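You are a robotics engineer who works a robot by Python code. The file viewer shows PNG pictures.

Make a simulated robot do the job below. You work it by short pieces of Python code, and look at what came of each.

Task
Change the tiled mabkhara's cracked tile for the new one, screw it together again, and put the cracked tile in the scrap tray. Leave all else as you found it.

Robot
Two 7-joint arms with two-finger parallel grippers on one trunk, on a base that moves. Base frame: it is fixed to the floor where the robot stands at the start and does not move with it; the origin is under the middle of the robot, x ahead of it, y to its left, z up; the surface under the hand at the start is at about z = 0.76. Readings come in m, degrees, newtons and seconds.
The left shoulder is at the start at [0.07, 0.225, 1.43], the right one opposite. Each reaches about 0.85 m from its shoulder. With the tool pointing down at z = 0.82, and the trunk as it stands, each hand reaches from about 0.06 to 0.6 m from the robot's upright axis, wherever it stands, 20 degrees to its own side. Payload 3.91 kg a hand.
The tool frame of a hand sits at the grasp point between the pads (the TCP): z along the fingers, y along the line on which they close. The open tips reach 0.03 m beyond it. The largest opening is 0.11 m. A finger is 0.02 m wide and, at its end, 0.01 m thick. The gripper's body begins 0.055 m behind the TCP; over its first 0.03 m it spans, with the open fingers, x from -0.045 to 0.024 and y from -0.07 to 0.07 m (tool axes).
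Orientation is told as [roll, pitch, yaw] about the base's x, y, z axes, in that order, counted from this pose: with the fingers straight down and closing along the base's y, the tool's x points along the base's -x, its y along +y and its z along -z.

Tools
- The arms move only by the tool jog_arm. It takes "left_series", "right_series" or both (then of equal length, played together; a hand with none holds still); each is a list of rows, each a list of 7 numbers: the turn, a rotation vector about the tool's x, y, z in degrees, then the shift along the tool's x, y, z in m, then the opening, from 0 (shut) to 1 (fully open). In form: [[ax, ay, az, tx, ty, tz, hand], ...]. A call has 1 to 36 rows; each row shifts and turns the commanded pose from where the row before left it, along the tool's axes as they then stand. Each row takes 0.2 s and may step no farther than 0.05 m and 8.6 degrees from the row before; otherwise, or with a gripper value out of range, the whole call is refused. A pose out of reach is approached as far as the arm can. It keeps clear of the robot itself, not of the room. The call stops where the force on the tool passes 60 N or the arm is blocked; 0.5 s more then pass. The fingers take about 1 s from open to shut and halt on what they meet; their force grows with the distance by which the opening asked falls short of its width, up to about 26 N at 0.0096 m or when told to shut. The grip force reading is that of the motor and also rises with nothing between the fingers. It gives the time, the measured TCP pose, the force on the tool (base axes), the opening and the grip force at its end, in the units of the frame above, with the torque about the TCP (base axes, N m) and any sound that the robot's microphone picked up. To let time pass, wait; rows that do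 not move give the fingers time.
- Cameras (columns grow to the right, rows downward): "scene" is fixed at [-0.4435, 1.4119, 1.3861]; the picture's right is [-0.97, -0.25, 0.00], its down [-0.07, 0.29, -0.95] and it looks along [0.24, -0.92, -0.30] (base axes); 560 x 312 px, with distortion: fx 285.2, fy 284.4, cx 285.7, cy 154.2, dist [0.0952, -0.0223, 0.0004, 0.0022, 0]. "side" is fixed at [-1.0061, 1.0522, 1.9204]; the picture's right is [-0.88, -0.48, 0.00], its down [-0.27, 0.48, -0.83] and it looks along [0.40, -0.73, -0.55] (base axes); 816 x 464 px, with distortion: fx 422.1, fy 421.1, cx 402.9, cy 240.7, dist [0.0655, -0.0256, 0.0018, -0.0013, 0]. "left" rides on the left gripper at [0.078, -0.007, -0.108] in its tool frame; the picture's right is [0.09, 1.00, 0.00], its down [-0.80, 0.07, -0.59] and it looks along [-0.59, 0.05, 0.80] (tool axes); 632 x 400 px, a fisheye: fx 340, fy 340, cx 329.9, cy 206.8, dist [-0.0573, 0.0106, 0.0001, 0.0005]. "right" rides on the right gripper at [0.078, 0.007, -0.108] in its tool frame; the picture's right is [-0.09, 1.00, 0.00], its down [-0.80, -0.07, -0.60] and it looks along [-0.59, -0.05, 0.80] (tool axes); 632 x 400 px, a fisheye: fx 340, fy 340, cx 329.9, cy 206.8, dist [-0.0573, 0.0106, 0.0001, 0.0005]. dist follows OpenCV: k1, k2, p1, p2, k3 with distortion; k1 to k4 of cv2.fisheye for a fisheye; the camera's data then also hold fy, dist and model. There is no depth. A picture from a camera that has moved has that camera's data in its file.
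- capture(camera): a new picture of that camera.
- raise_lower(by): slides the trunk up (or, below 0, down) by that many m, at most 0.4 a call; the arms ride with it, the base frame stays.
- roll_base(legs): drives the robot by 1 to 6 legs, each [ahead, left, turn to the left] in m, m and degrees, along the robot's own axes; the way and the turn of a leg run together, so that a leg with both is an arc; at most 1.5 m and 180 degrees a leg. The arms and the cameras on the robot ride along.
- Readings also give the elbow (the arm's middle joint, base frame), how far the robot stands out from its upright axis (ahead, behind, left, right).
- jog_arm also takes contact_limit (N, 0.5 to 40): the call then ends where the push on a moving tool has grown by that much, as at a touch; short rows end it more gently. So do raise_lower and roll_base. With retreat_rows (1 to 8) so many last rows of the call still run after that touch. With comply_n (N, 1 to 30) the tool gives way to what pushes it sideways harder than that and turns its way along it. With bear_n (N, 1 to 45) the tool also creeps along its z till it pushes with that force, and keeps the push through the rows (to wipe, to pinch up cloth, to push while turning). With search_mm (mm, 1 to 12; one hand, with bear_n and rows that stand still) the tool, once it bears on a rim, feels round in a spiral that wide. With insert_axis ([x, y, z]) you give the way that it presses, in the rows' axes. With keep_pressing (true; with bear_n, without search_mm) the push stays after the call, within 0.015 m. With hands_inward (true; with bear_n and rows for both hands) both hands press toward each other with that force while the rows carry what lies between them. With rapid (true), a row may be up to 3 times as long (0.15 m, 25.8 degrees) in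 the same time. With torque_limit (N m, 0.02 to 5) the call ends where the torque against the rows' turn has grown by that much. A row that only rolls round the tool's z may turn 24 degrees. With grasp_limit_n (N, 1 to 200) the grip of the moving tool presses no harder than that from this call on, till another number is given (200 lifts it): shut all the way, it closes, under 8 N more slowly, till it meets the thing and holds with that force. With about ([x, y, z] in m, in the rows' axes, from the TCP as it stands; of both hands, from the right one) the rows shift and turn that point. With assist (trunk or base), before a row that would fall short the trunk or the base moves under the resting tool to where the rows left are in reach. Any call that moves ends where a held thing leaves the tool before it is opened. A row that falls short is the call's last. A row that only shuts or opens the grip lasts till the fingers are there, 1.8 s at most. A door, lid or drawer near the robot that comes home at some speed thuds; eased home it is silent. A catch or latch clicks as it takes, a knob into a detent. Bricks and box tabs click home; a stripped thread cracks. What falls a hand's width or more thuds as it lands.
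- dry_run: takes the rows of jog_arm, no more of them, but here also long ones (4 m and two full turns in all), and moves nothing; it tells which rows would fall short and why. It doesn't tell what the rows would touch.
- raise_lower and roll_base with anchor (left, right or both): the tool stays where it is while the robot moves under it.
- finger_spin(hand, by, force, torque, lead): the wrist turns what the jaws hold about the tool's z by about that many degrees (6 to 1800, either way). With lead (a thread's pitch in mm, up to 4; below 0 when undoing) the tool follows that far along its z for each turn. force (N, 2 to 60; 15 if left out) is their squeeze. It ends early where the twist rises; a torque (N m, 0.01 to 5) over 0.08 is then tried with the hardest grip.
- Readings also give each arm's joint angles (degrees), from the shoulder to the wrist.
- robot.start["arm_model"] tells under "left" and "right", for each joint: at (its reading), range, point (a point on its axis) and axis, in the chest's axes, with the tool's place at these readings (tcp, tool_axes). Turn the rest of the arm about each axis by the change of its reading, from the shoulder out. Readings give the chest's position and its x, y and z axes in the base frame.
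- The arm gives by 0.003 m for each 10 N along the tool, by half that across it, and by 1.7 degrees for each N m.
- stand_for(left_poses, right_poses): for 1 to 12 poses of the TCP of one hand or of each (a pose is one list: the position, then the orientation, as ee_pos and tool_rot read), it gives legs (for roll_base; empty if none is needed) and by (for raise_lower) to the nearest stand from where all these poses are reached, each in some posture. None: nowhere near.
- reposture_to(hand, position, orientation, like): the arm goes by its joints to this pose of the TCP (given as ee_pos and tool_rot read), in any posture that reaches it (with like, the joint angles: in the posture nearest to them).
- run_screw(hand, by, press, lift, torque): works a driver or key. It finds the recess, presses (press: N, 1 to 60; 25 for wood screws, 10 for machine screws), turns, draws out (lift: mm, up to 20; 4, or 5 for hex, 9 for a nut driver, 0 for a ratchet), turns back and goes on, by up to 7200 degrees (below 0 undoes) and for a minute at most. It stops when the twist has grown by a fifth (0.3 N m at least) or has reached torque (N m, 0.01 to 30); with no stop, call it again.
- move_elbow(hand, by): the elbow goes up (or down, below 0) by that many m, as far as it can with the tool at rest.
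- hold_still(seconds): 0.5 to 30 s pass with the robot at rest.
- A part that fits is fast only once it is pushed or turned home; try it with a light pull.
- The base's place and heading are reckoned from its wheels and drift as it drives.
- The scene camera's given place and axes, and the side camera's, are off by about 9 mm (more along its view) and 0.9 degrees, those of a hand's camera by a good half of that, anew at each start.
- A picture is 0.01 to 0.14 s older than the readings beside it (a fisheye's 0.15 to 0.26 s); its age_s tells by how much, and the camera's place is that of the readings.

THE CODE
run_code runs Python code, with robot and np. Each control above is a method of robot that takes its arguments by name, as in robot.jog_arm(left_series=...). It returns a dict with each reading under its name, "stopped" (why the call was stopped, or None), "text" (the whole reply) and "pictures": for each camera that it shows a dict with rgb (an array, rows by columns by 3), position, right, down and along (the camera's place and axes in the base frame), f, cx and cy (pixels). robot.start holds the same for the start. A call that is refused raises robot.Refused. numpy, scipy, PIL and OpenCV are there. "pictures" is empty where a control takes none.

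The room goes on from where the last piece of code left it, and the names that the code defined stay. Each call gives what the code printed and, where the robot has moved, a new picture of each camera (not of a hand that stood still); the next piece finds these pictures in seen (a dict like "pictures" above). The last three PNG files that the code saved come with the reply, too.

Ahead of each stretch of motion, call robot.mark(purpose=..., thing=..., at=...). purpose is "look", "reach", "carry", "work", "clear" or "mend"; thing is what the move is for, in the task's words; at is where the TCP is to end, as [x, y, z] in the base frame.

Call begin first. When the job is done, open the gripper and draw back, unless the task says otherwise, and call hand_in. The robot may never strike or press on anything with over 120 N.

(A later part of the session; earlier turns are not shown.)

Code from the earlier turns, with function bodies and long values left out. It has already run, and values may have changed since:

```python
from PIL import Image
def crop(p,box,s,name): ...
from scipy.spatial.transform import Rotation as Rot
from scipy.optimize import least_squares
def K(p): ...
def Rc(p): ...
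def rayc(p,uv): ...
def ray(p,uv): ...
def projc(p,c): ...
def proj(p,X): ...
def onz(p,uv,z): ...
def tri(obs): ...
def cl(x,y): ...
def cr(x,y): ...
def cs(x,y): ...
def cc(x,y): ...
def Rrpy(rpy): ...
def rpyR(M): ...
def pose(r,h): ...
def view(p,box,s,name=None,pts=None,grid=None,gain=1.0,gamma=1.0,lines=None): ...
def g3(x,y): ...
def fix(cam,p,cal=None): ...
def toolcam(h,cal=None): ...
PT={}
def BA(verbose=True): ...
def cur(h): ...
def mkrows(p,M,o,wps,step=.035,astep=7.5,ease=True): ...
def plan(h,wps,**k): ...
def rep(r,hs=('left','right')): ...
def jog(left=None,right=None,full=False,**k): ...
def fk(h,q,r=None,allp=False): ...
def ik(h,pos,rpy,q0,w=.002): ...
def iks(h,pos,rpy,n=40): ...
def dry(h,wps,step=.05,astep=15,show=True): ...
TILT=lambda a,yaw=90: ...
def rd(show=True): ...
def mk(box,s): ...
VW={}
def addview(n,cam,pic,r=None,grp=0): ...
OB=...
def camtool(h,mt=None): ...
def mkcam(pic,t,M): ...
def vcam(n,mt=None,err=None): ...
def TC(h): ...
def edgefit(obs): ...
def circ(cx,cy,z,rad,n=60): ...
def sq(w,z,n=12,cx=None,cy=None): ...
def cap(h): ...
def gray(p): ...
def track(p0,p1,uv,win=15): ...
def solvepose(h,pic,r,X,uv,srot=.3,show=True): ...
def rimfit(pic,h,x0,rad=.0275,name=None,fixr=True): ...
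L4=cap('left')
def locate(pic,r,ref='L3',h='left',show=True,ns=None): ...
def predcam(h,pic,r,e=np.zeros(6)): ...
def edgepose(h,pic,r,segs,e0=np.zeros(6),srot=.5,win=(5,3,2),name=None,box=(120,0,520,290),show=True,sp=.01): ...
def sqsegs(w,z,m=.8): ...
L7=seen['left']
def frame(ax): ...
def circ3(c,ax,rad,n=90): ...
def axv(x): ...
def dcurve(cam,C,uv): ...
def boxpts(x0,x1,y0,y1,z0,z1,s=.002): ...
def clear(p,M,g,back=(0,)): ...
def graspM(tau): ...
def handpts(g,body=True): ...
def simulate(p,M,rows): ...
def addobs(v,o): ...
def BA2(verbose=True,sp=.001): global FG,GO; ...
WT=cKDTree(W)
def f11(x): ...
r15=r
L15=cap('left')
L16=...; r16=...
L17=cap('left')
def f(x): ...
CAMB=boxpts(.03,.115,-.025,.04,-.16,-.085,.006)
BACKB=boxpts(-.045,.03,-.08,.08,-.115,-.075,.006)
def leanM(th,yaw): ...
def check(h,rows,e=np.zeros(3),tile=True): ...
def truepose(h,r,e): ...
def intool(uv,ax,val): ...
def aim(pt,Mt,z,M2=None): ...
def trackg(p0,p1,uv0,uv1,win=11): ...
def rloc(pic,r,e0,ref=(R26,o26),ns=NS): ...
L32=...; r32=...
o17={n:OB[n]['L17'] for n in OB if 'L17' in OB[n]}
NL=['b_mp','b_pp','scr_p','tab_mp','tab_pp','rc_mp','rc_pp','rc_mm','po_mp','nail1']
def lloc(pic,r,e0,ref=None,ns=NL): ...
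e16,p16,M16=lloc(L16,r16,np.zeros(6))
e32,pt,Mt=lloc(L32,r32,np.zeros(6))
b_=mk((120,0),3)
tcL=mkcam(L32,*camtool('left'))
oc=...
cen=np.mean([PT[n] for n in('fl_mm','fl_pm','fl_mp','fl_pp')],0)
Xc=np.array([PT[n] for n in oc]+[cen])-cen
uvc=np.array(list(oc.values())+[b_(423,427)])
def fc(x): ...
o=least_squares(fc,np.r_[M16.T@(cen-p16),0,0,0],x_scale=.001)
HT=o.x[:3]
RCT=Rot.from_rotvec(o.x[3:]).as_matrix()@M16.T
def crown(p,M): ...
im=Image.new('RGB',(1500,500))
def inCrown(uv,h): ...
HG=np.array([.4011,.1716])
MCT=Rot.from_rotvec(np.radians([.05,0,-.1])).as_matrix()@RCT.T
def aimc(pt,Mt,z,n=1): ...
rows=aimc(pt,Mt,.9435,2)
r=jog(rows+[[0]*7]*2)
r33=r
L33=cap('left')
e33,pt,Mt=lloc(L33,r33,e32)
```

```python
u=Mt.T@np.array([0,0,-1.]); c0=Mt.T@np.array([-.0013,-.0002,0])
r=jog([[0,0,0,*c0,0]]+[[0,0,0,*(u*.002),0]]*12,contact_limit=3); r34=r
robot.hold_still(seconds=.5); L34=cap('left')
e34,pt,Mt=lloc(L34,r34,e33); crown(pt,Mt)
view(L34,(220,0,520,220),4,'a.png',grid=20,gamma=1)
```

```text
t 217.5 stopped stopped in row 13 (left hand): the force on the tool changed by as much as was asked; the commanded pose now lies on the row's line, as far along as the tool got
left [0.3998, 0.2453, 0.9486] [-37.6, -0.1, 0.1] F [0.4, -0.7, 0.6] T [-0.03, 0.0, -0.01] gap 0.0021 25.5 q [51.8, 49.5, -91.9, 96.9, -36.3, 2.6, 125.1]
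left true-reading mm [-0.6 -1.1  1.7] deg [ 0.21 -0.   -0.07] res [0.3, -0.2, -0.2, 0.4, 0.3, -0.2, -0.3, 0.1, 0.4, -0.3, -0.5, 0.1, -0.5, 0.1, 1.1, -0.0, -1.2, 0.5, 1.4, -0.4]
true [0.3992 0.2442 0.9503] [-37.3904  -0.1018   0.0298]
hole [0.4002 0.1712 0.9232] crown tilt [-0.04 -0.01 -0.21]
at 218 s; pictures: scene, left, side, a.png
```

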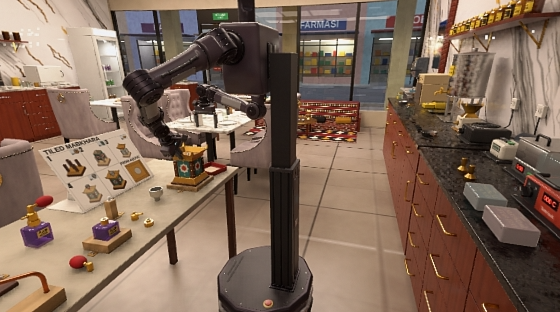

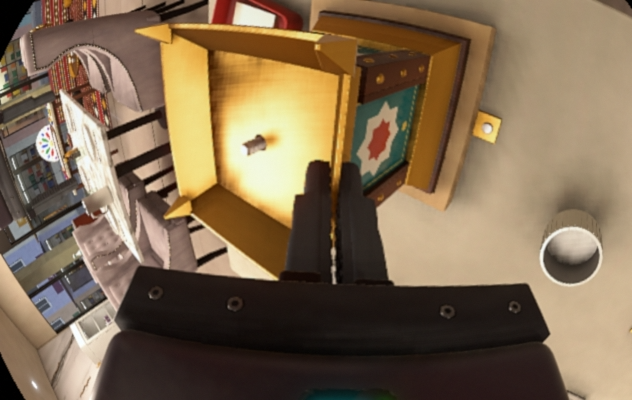

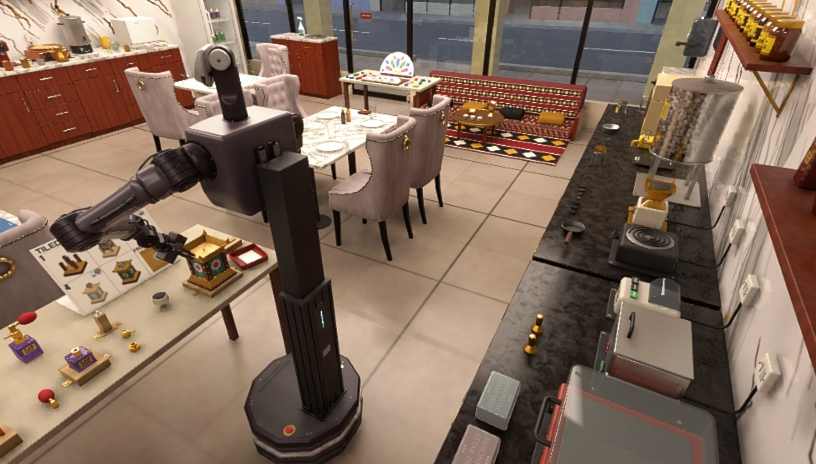

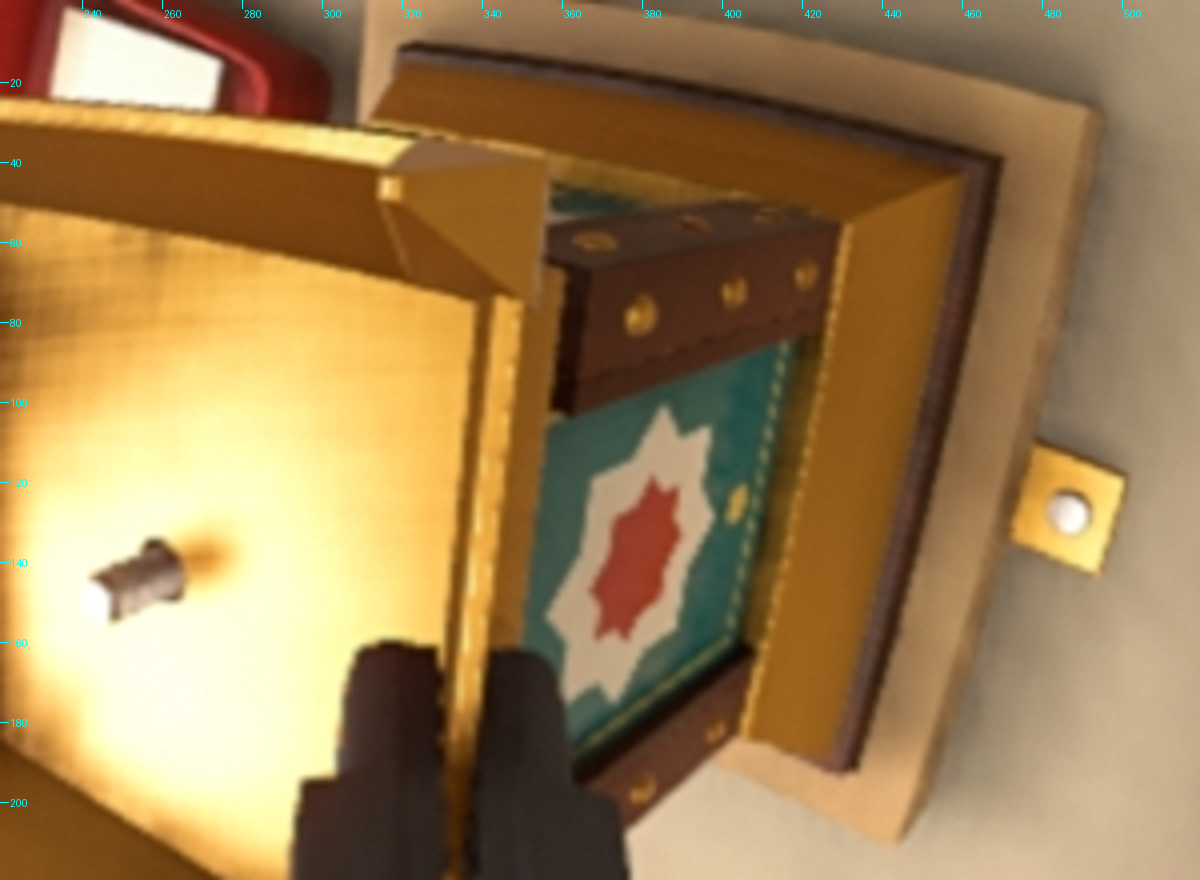

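```python
c=predcam('left',L34,r34,e34); cupxy=onz(c,(571.5,255.5),.8165); print(cupxy)
p,M=cur('left'); MU=Rrpy((0,0,-60)); PU=np.array([.448,.375,.8135])
robot.mark(purpose='clear',thing="mabkhara's top",at=list(p-M[:,2]*.04))
r=jog([[0,0,0,0,0,0,.16],[0,0,0,0,0,-.015,.2],[0,0,0,0,0,-.025,.24],[0]*6+[.24]]); r35=r
L35=cap('left')
p,M=cur('left')
rows=plan('left',[(p+[.004,.025,.012],Rrpy((-33,0,-4)),.3,1),((.435,.355,.95),Rrpy((-12,0,-38)),.55,5),((.447,.374,.89),Rrpy((-2,0,-56)),.68,3),(PU+[0,0,.05],MU,.68,1)])+[[0]*6+[.68]]
print([round(WT.query(p_+np.vstack([handpts(g),CAMB*[1,-1,1],BACKB])@M_.T)[0].min()*1000) for p_,M_,g in simulate(p,M,rows)],max(np.linalg.norm(x[:3]) for x in rows))
t=robot.dry_run(left_series=rows)['text']; print(t)
if t.startswith('every'):
    robot.mark(purpose='reach',thing="mabkhara's cup",at=list(PU))
    r=jog(rows); r36=r
view(L35,(120,0,520,300),3,'a.png',grid=20,gamma=.8)
```

```text
[0.4467 0.3751 0.8165]
t 219.8 stopped None
left [0.4008, 0.27, 0.9809] [-37.1, -0.4, 0.2] F [0.9, 0.4, 0.7] T [-0.02, 0.02, 0.0] gap 0.026 0.0 q [54.1, 55.4, -89.9, 102.4, -40.1, 3.5, 126.3]
[35, 33, 35, 44, 56, 70, 62, 51, 52, 52, 52] 7.9597833632238295
every row is in reach
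t 222.2 stopped None
left [0.4453, 0.3759, 0.8598] [-0.2, 0.1, -60.0] F [0.8, 0.4, -0.4] T [0.0, -0.02, 0.02] gap 0.0743 0.0 q [64.7, 34.5, -112.7, 75.3, -49.0, -11.2, 70.7]
at 222 s; pictures: scene, left, side, a.png
```

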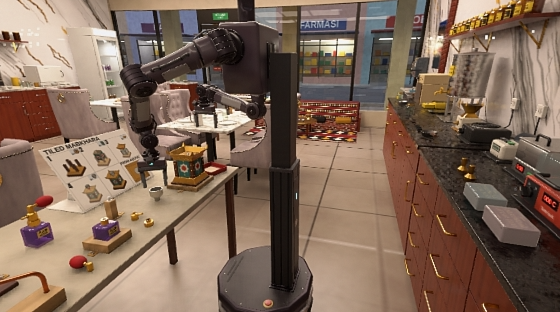

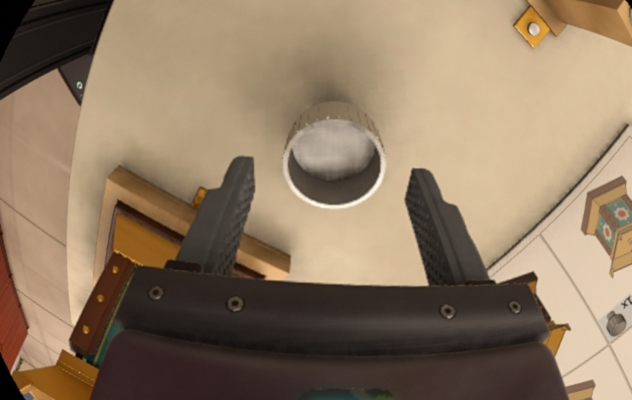

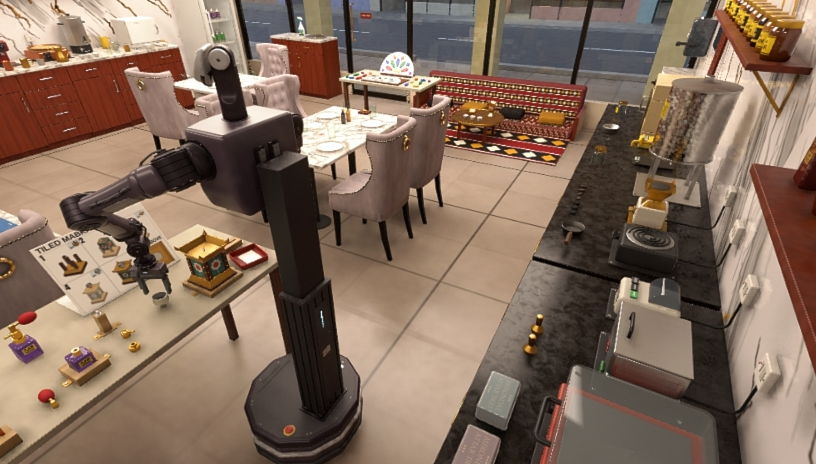

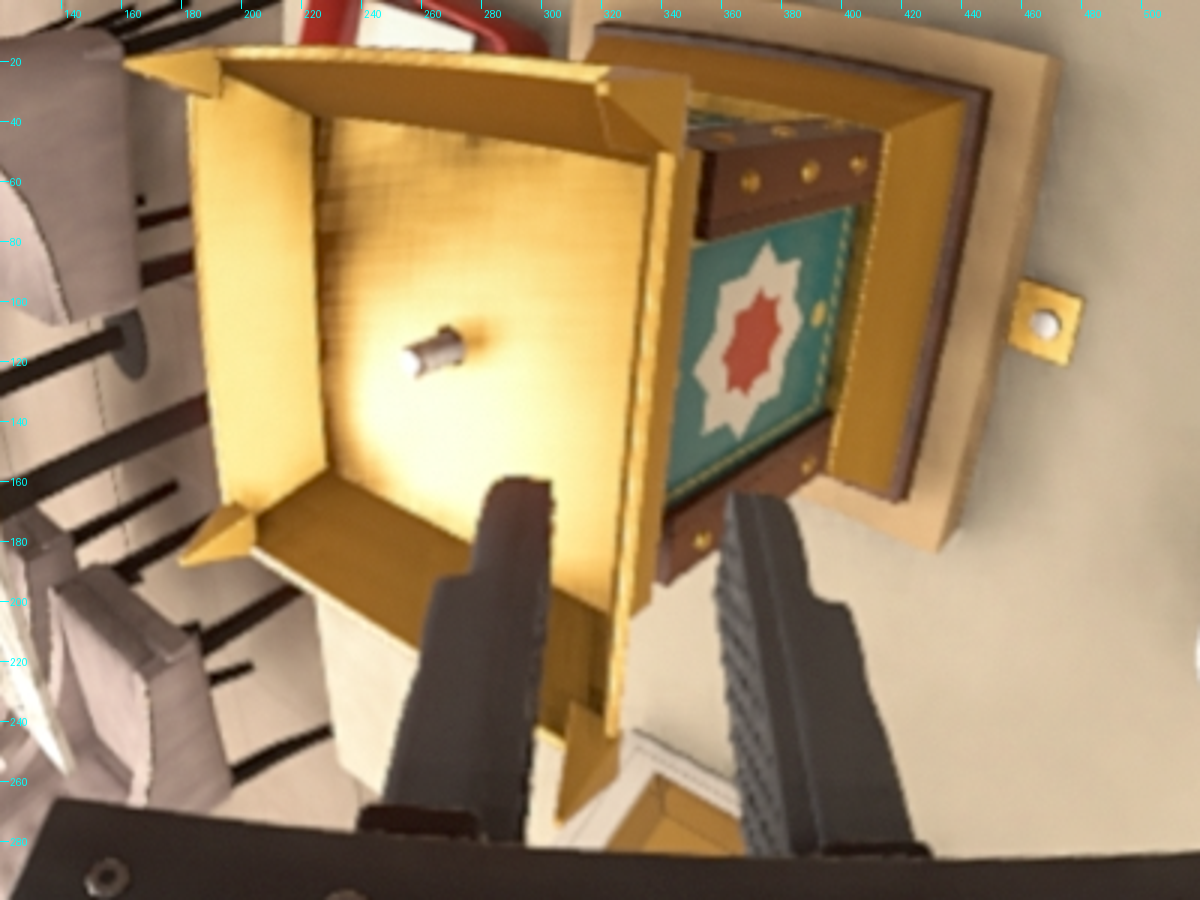

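```python
L36=seen['left']
x=rimfit(L36,'left',[-.002,0.001,.043],rad=.0274,name='a.png')
for pic,x0 in((L4,[.002,.001,-.004]),(L7,[0,0,0])): rimfit(pic,'left',x0,rad=.0274)
```

```text
rim in tool mm [-2.55  1.54 44.58] 68 rms 0.12183169127545462
rim in tool mm [ 1.74  1.31 -3.88] 72 rms 0.009817831462912915
rim in tool mm [-0.53  0.12  0.65] 72 rms 0.12889793222946658
at 222 s; pictures: a.png
```

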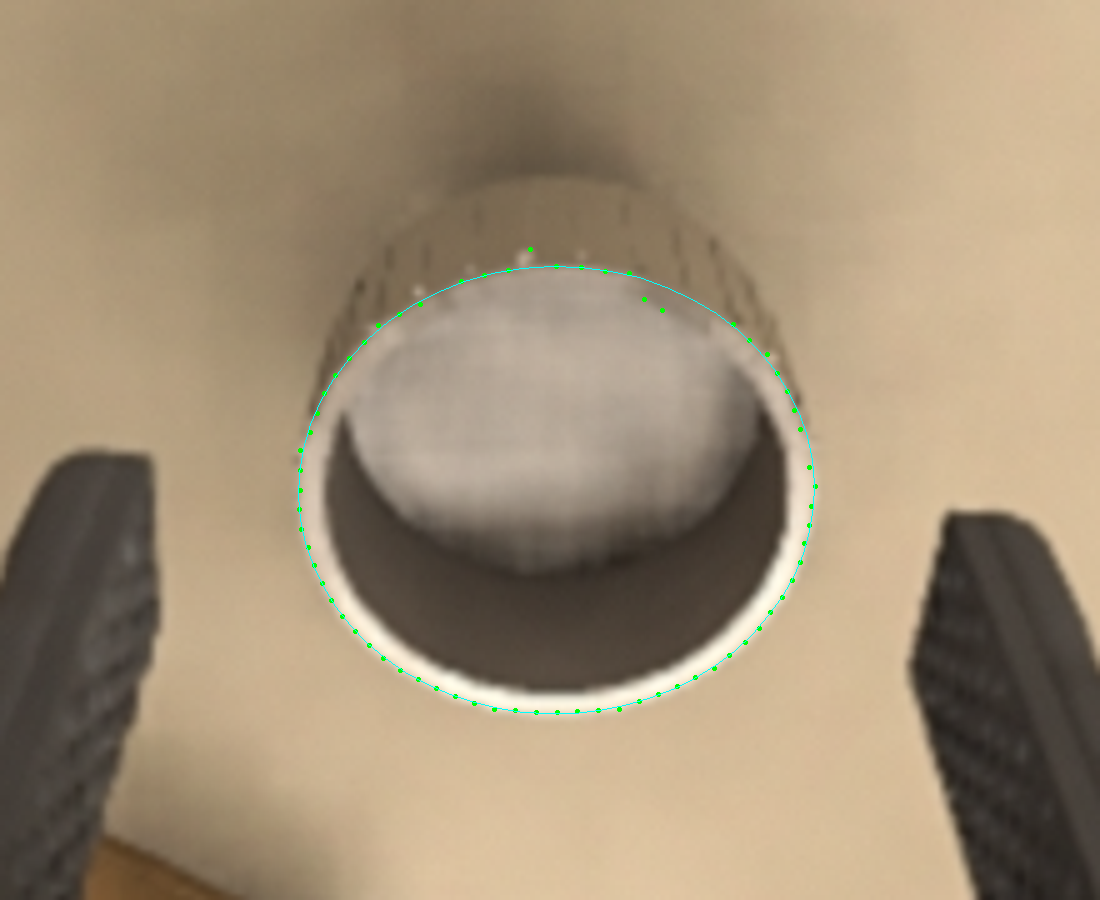

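```python
r=jog([[0,0,0,-.002,.0015,.018,.66],[0,0,0,0,0,.018,.62],[0,0,0,0,0,.011,.6],[0]*6+[.6],[0]*6+[.6]]); r37=r
L37=cap('left'); x=rimfit(L37,'left',[0,0,-.0025],rad=.0274,name='a.png')
```

```text
t 223.3 stopped None
left [0.4473, 0.3745, 0.8141] [-0.5, 0.0, -60.1] F [-0.5, -0.6, 0.4] T [0.02, 0.02, 0.03] gap 0.0655 0.0 q [59.2, 28.7, -113.1, 63.7, -44.7, -8.6, 67.0]
rim in tool mm [ 0.39  0.47 -2.42] 70 rms 0.12102810308795356
at 223 s; pictures: scene, left, side, a.png
```

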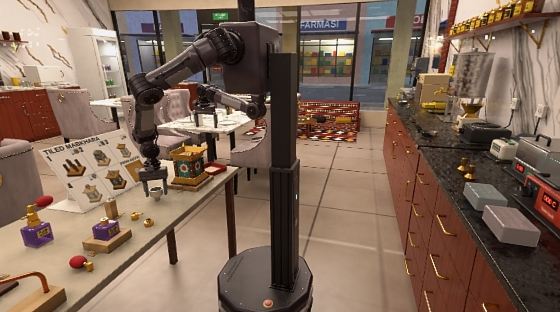

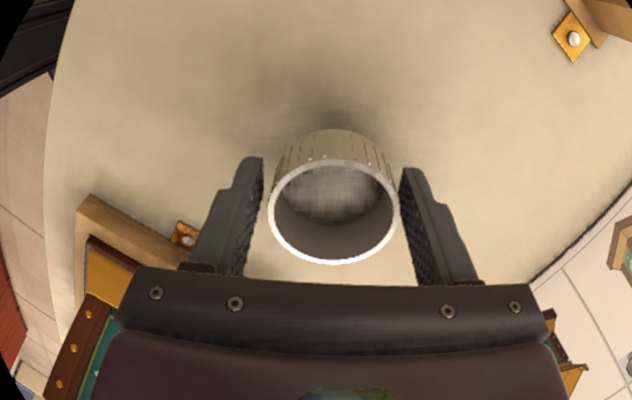

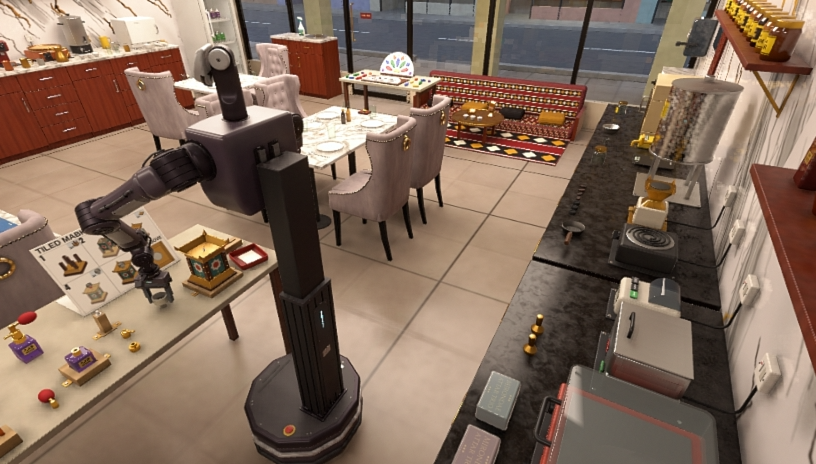

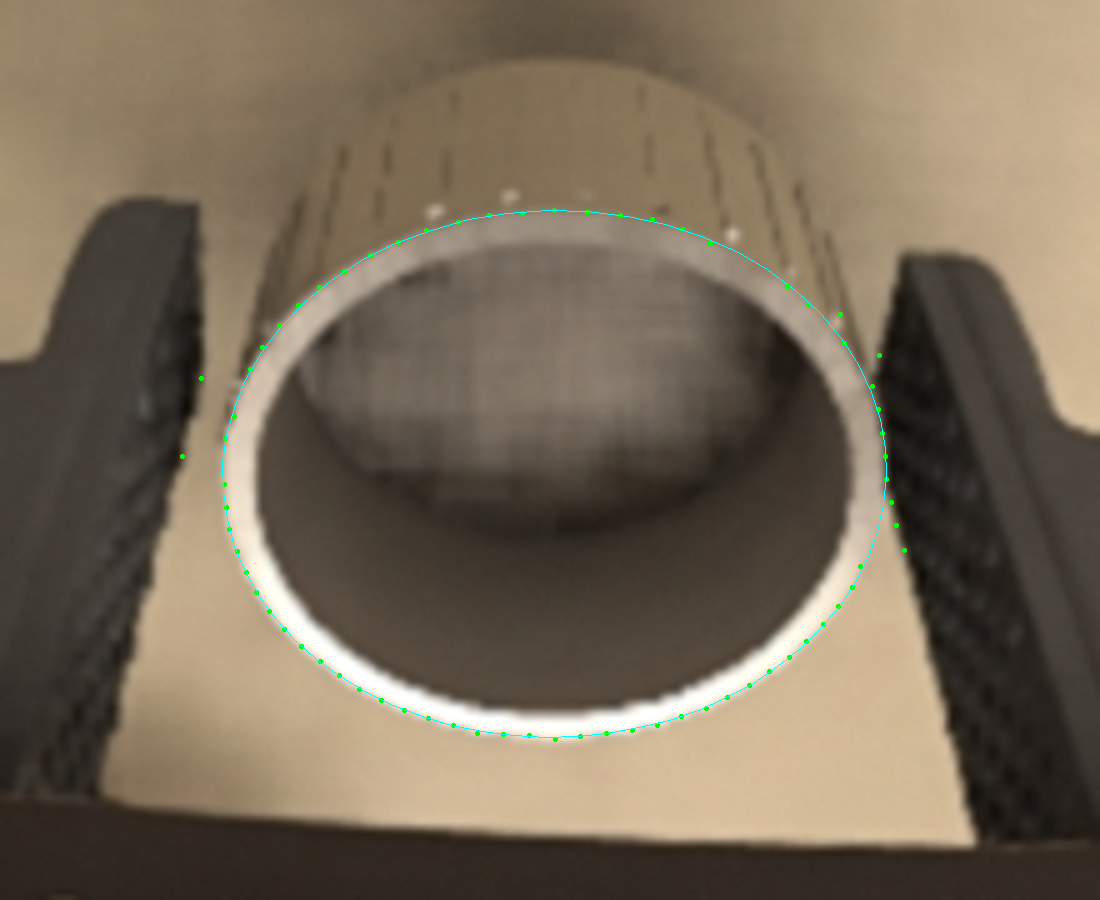

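```python
r=jog([[0,0,0,0,0,0,0]])
if r['stopped'] is None and .051<r['left_finger_gap']<.056 and r['left_finger_force']>20:
    p,M=cur('left'); MS=Rrpy((-.3,0,-20))
    rows=plan('left',[(p+[0,0,.015],None,0,1),((.445,.368,.93),Rrpy((-.3,0,-50)),0,3),((.432,.32,1.015),Rrpy((-.3,0,-40)),0,3),((.408,.22,1.04),Rrpy((-.3,0,-26)),0,3),((.4,.1725,1.035),MS,0,3)])+[[0]*7]*2
    CUPP=np.vstack([circ(0,0,z,.028,24) for z in(-.002,.012,.025)]+[circ(0,0,.054,.011,12)])
    print([round(WT.query(p_+np.vstack([handpts(.055),CAMB*[1,-1,1],BACKB,CUPP])@M_.T)[0].min()*1000) for p_,M_,g in simulate(p,M,rows)])
    t=robot.dry_run(left_series=rows+[[0,0,0,0,0,.05,0]]+[[0,0,50,0,0,0,0]]*6)['text']; print(t)
    if t.startswith('every'):
        robot.mark(purpose='carry',thing="mabkhara's cup",at=[.4,.1725,.988])
        r=jog(rows); r38=r; L38=cap('left'); view(L38,(170,0,490,280),4,'a.png',grid=20,gamma=1)
```

```text
t 224.6 stopped None
left [0.4475, 0.375, 0.8144] [-0.2, 0.0, -60.2] F [0.1, -0.8, -0.6] T [-0.03, 0.02, -0.02] gap 0.0527 25.9 q [59.3, 28.9, -113.1, 64.0, -44.6, -8.9, 67.0]
[52, 47, 46, 56, 70, 59, 56, 38, 30, 40, 45, 55, 57, 57, 57]
every row is in reach
t 228.5 stopped None
left [0.4003, 0.1697, 1.0368] [-0.2, 0.2, -20.0] F [-0.3, 0.5, -0.4] T [-0.04, 0.03, 0.03] gap 0.0527 26.0 q [82.9, 14.9, -105.1, 97.1, -74.0, -8.8, 151.8]
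at 229 s; pictures: scene, left, side, a.png
```

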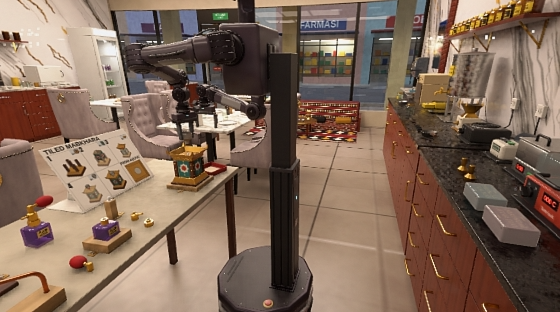

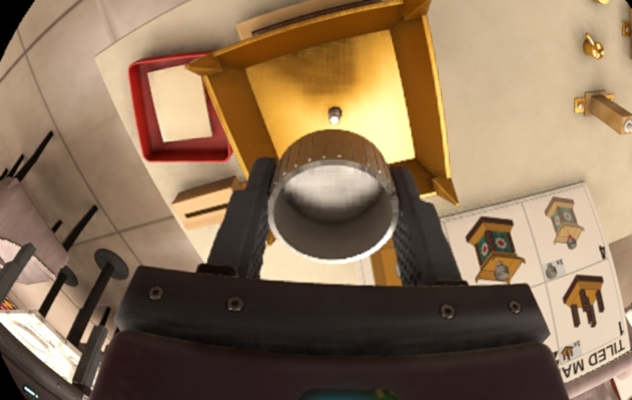

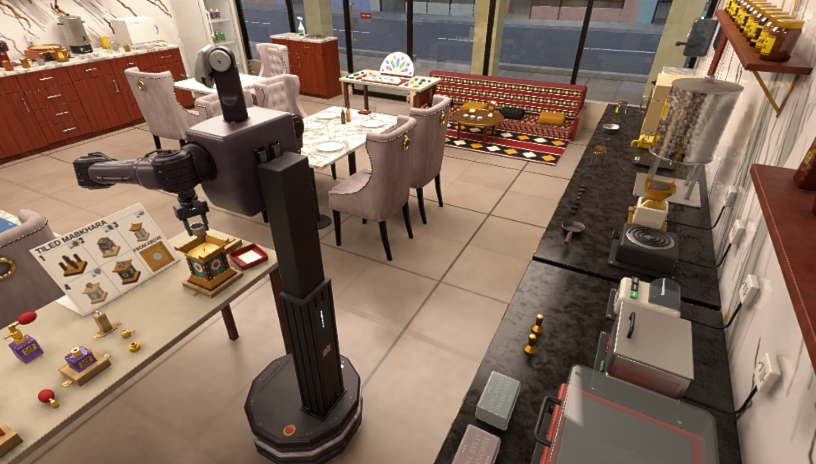

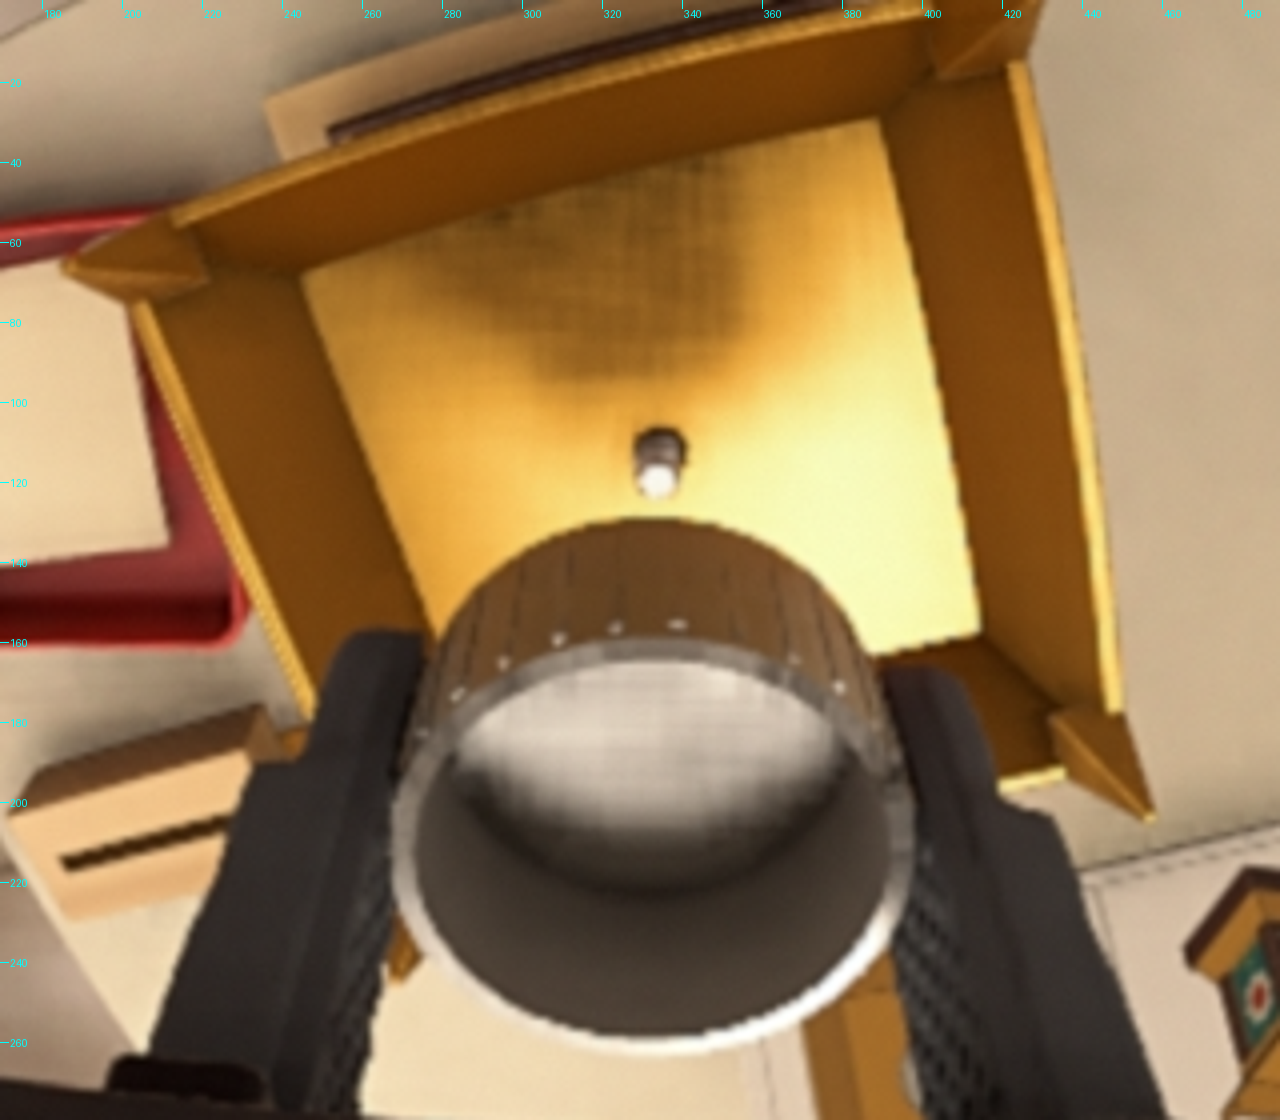

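```python
a_=mk((170,0),4)
o38={'sp_mm':a_(67,266),'sp_pp':a_(1151,816),'sp_pm':a_(400,975),'fl_mm':a_(300,275),'fl_mp':a_(879,117),'fl_pp':a_(982,632),'b_mm':a_(264,99),'rc_mm':a_(327,130),'st_a':a_(8,817),'tile_bm':a_(59,858)}
e38,c38=solvepose('left',L38,r38,[PT[n] for n in o38],np.array(list(o38.values())),srot=.2); pt,Mt=truepose('left',r38,e38); print(pt,rpyR(Mt))
ST=onz(c38,a_(657,481),.9358); print('stud',ST,'hole',onz(c38,a_(660,450),.9233))
xc=rimfit(L38,'left',[0,0,-.002],rad=.0274,name='a.png')
STEM=xc+[0,0,.056]; print('stem',pt+Mt@STEM)
```

```text
left true-reading mm [ 0.6 -1.   2.7] deg [0.25 0.1  0.06] res [0.0, 0.1, -0.1, -0.1, -0.9, 1.7, 0.3, -0.0, -0.1, 0.0, 0.3, -0.3, -0.1, 0.4, 0.1, -0.7, 0.2, -0.2, 0.1, -0.1]
[0.4009 0.1687 1.0395] [  0.0048   0.3805 -19.9439]
stud [0.4004 0.1711 0.9358] hole [0.3995 0.1721 0.9233]
rim in tool mm [-0.21  0.17 -1.63] 63 rms 0.1475102534282055
stem [0.4008 0.169  0.9852]
at 229 s; pictures: a.png
```

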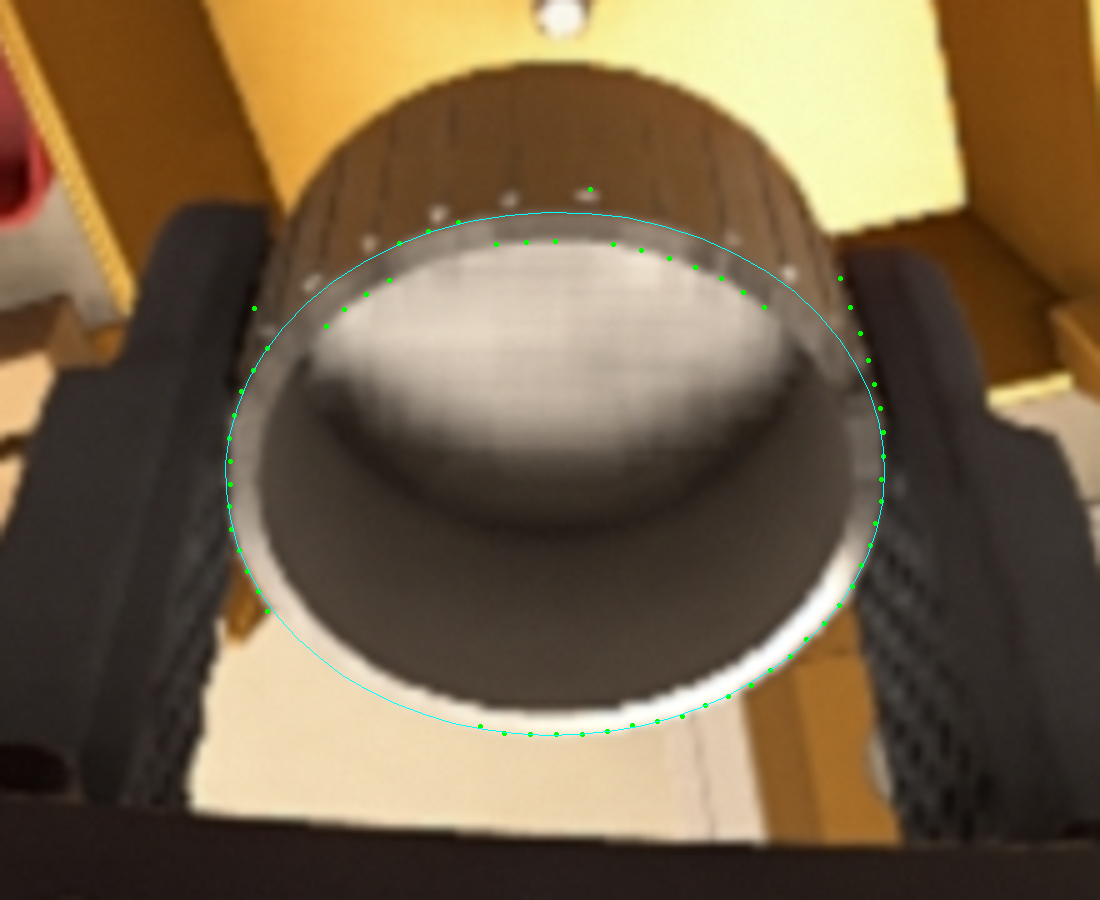

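```python
SG=np.array([.4002,.1714]); MS=Rrpy((0,0,-20))
def aims(pt,Mt,z,n=1): return mkrows(pt,Mt,0,[(np.r_[SG,z]-MS@STEM,MS,0,n)])[0]
r=jog(aims(pt,Mt,.9405,3)+[[0]*7]*2); r39=r; L39=cap('left')
NC=['sp_mm','sp_pp','fl_mm','fl_mp','fl_pp','b_mm','rc_mm','st_a','tile_bm']
e39,pt,Mt=lloc(L39,r39,e38*[1,1,0,1,1,1],ref=(L38,o38),ns=NC); print('stem',pt+Mt@STEM)
view(L39,(130,0,510,280),3,'a.png',pts=proj(predcam('left',L39,r39,e39),[PT[n] for n in NC+['sp_mp']]))
```

```text
t 229.6 stopped None
left [0.3995, 0.1743, 0.9934] [-0.2, -0.4, -20.0] F [0.2, 0.4, -0.8] T [0.02, -0.01, 0.02] gap 0.0527 25.8 q [78.3, 14.4, -108.1, 93.1, -69.1, -12.8, 148.1]
left true-reading mm [ 3.1 -5.   9.9] deg [0.01 3.75 2.06] res [-2.0, 0.6, -1.2, -1.7, -0.1, -2.1, 6.0, 4.0, 0.6, -0.2, -5.4, -15.0, 11.4, 3.0, 0.3, 0.1, -0.0, 0.0]
true [0.4026 0.1693 1.0033] [ -1.414    3.1533 -17.9669]
stem [0.3996 0.169  0.949 ]
at 230 s; pictures: scene, left, side, a.png
```

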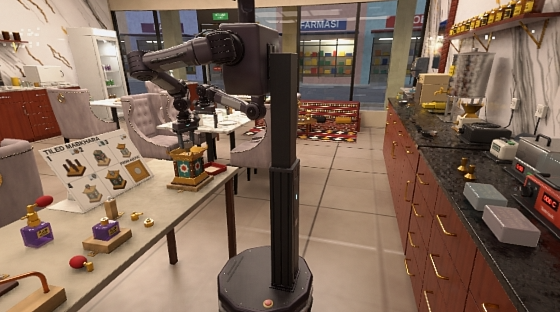

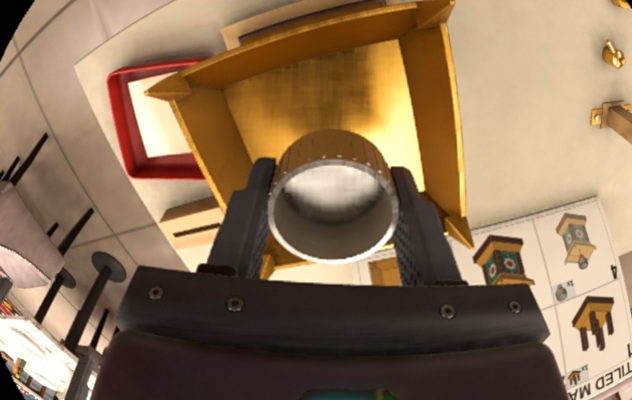

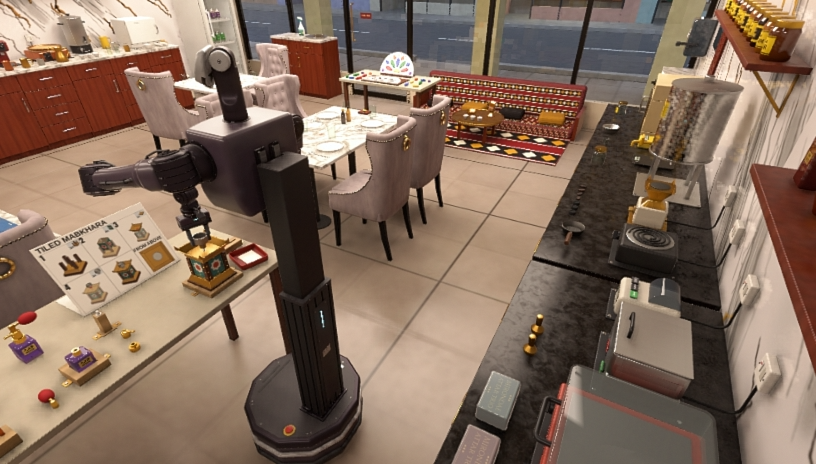

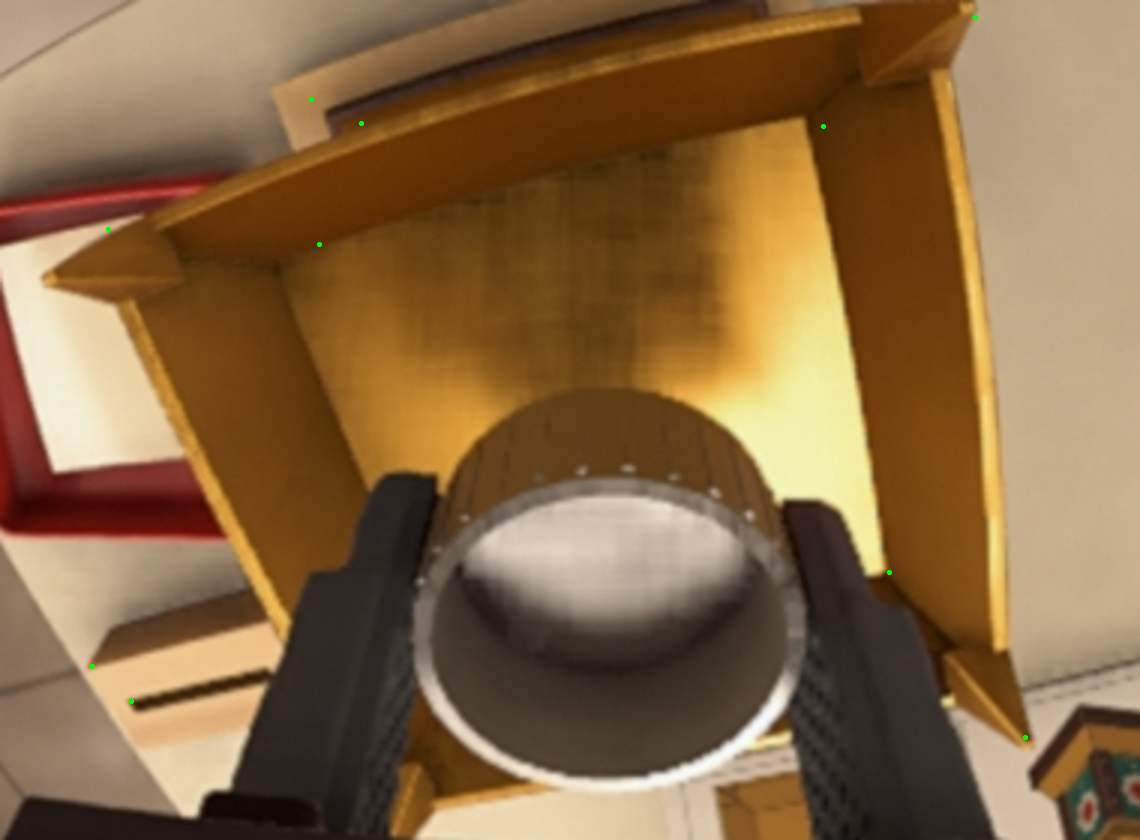

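```python
a_=mk((130,0),3)
o39={'sp_mm':a_(47,281),'sp_pp':a_(1030,743),'sp_mp':a_(966,8),'fl_mm':a_(279,266),'fl_mp':a_(806,117),'fl_pp':a_(886,573),'b_mm':a_(272,90),'rc_mm':a_(324,109),'st_a':a_(92,666),'tile_bm':a_(130,701)}
e39,c39=solvepose('left',L39,r39,[PT[n] for n in o39],np.array(list(o39.values())),srot=.2); pt,Mt=truepose('left',r39,e39); print(pt,rpyR(Mt),'stem',pt+Mt@STEM)
```

```text
left true-reading mm [ 0.6 -1.8  0.6] deg [ 0.09 -0.02 -0.08] res [0.4, 0.2, -0.3, 0.4, 0.2, -0.0, -0.9, -0.1, -0.6, -0.1, 0.4, -0.5, 0.2, -0.6, 0.5, 0.4, -0.8, 0.6, 0.2, -0.2]
[0.4001 0.1725 0.994 ] [ -0.1095  -0.3881 -20.0797] stem [0.4007 0.1724 0.9396]
at 230 s; pictures: none, as the robot has not moved
```

```python
u=Mt.T@np.array([0,0,-1.]); c0=Mt.T@np.array([-.0006,-.0006,0])
r=jog([[0,0,0,*(c0+u*.001),0]]+[[0,0,0,*(u*.0015),0]]*9,contact_limit=3); r40=r
print('sank',r39['left_ee_pos'][2]-r['left_ee_pos'][2])
```

```text
t 231.1 stopped stopped in row 5 (left hand): the force on the tool changed by as much as was asked; the commanded pose now lies on the row's line, as far along as the tool got
left [0.3986, 0.1727, 0.9887] [-0.2, -0.3, -20.0] F [-0.2, 0.5, -0.6] T [-0.01, 0.02, -0.02] gap 0.0527 25.9 q [77.7, 14.0, -108.3, 92.5, -68.8, -13.2, 147.9]
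sank 0.0046999999999999265
at 231 s; pictures: scene, left, side
```

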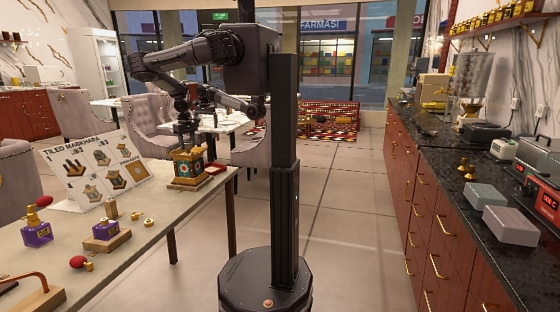

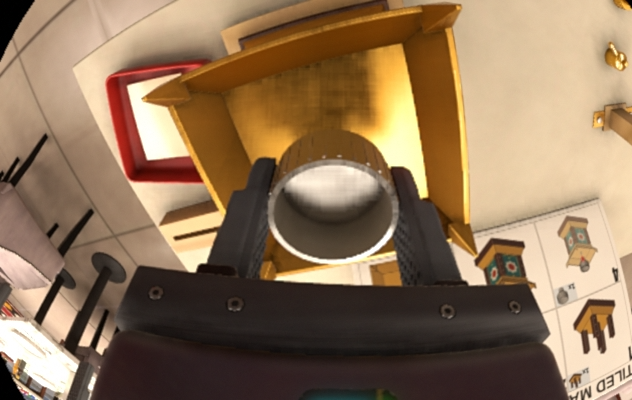

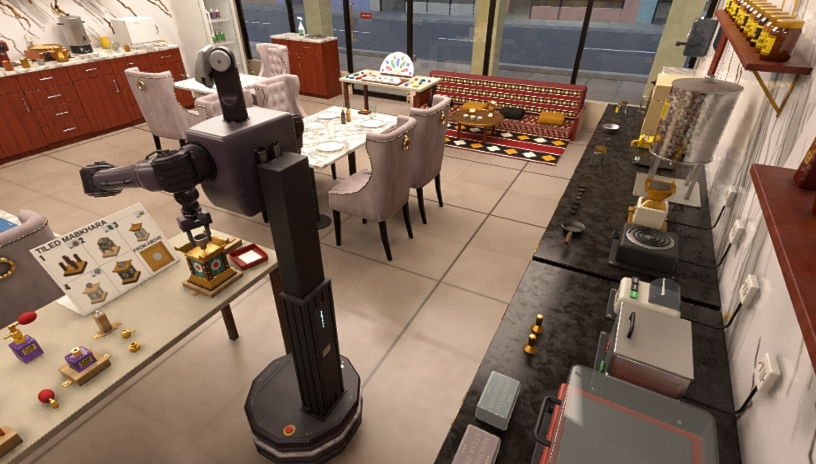

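```python
L40=seen['left']; NC=list(o39)
def lloc2(pic,r,ref,ns):
    uv=track(ref[0],pic,[ref[1][n] for n in ns],13)
    e,c=solvepose('left',pic,r,[PT[n] for n in ns],uv,srot=.2); a,b=truepose('left',r,e); print('true',a,rpyR(b)); return e,a,b
e40,pt,Mt=lloc2(L40,r40,(L39,o39),NC); print('stem',pt+Mt@STEM)
# the same for the moment it came off, and earlier
view(L7,(130,0,510,280),3,'a.png')
for v in ('L3','L5','L6'):
    a,b=VW[v]['pose']; e=VW[v]['err']; x=rimfit(VW[v]['pic'],'left',[0,0,-.003],rad=.0274); print(v,a+e[:3]+b@x)
```

```text
left true-reading mm [-0.2 -0.6  1.2] deg [-0.11  0.05 -0.05] res [0.1, -0.3, 0.7, 2.9, 0.1, -0.3, 18.5, 3.6, -1.4, 0.3, -0.4, -1.1, -2.4, -9.1, 0.2, 0.4, -0.1, 0.3, -0.1, -0.7]
true [0.3984 0.1721 0.9899] [ -0.3204  -0.2881 -20.0444]
stem [0.3988 0.1718 0.9356]
rim in tool mm [ 1.12 -2.19 -4.02] 72 rms 0.014772397496309875
L3 [0.3999 0.1715 0.9784]
rim in tool mm [-0.28  0.14 -2.76] 72 rms 0.12090440204720784
L5 [0.4002 0.1714 0.9792]
rim in tool mm [-0.96  0.26 -0.91] 72 rms 0.126245788083278
L6 [0.4006 0.1724 0.9836]
at 231 s; pictures: a.png
```

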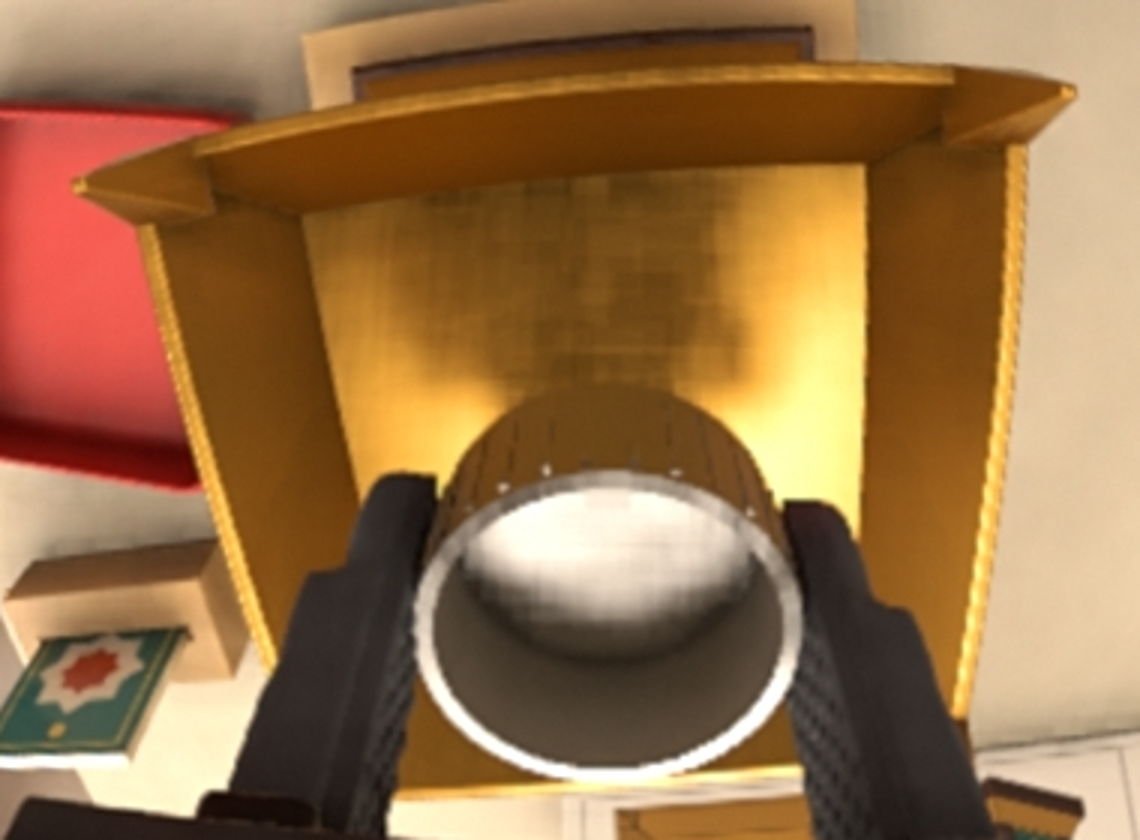

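```python
u=Mt.T@np.array([0,0,-1.]); c0=Mt.T@np.array([.0013,-.0001,0])
r=jog([[0,0,0,*(c0-u*.0005),0],[0]*7]+[[0,0,0,*(u*.001),0]]*9,contact_limit=3); r41=r
print('sank',r39['left_ee_pos'][2]-r['left_ee_pos'][2])
```

```text
t 233.8 stopped stopped in row 11 (left hand): the force on the tool changed by as much as was asked; the commanded pose now lies on the row's line, as far along as the tool got
left [0.4007, 0.1718, 0.9815] [-0.1, -0.3, -20.0] F [1.4, -0.6, -0.9] T [0.06, -0.05, -0.01] gap 0.0526 25.5 q [77.0, 13.6, -108.6, 91.2, -68.1, -13.5, 147.1]
sank 0.01189999999999991
at 234 s; pictures: scene, left, side
```

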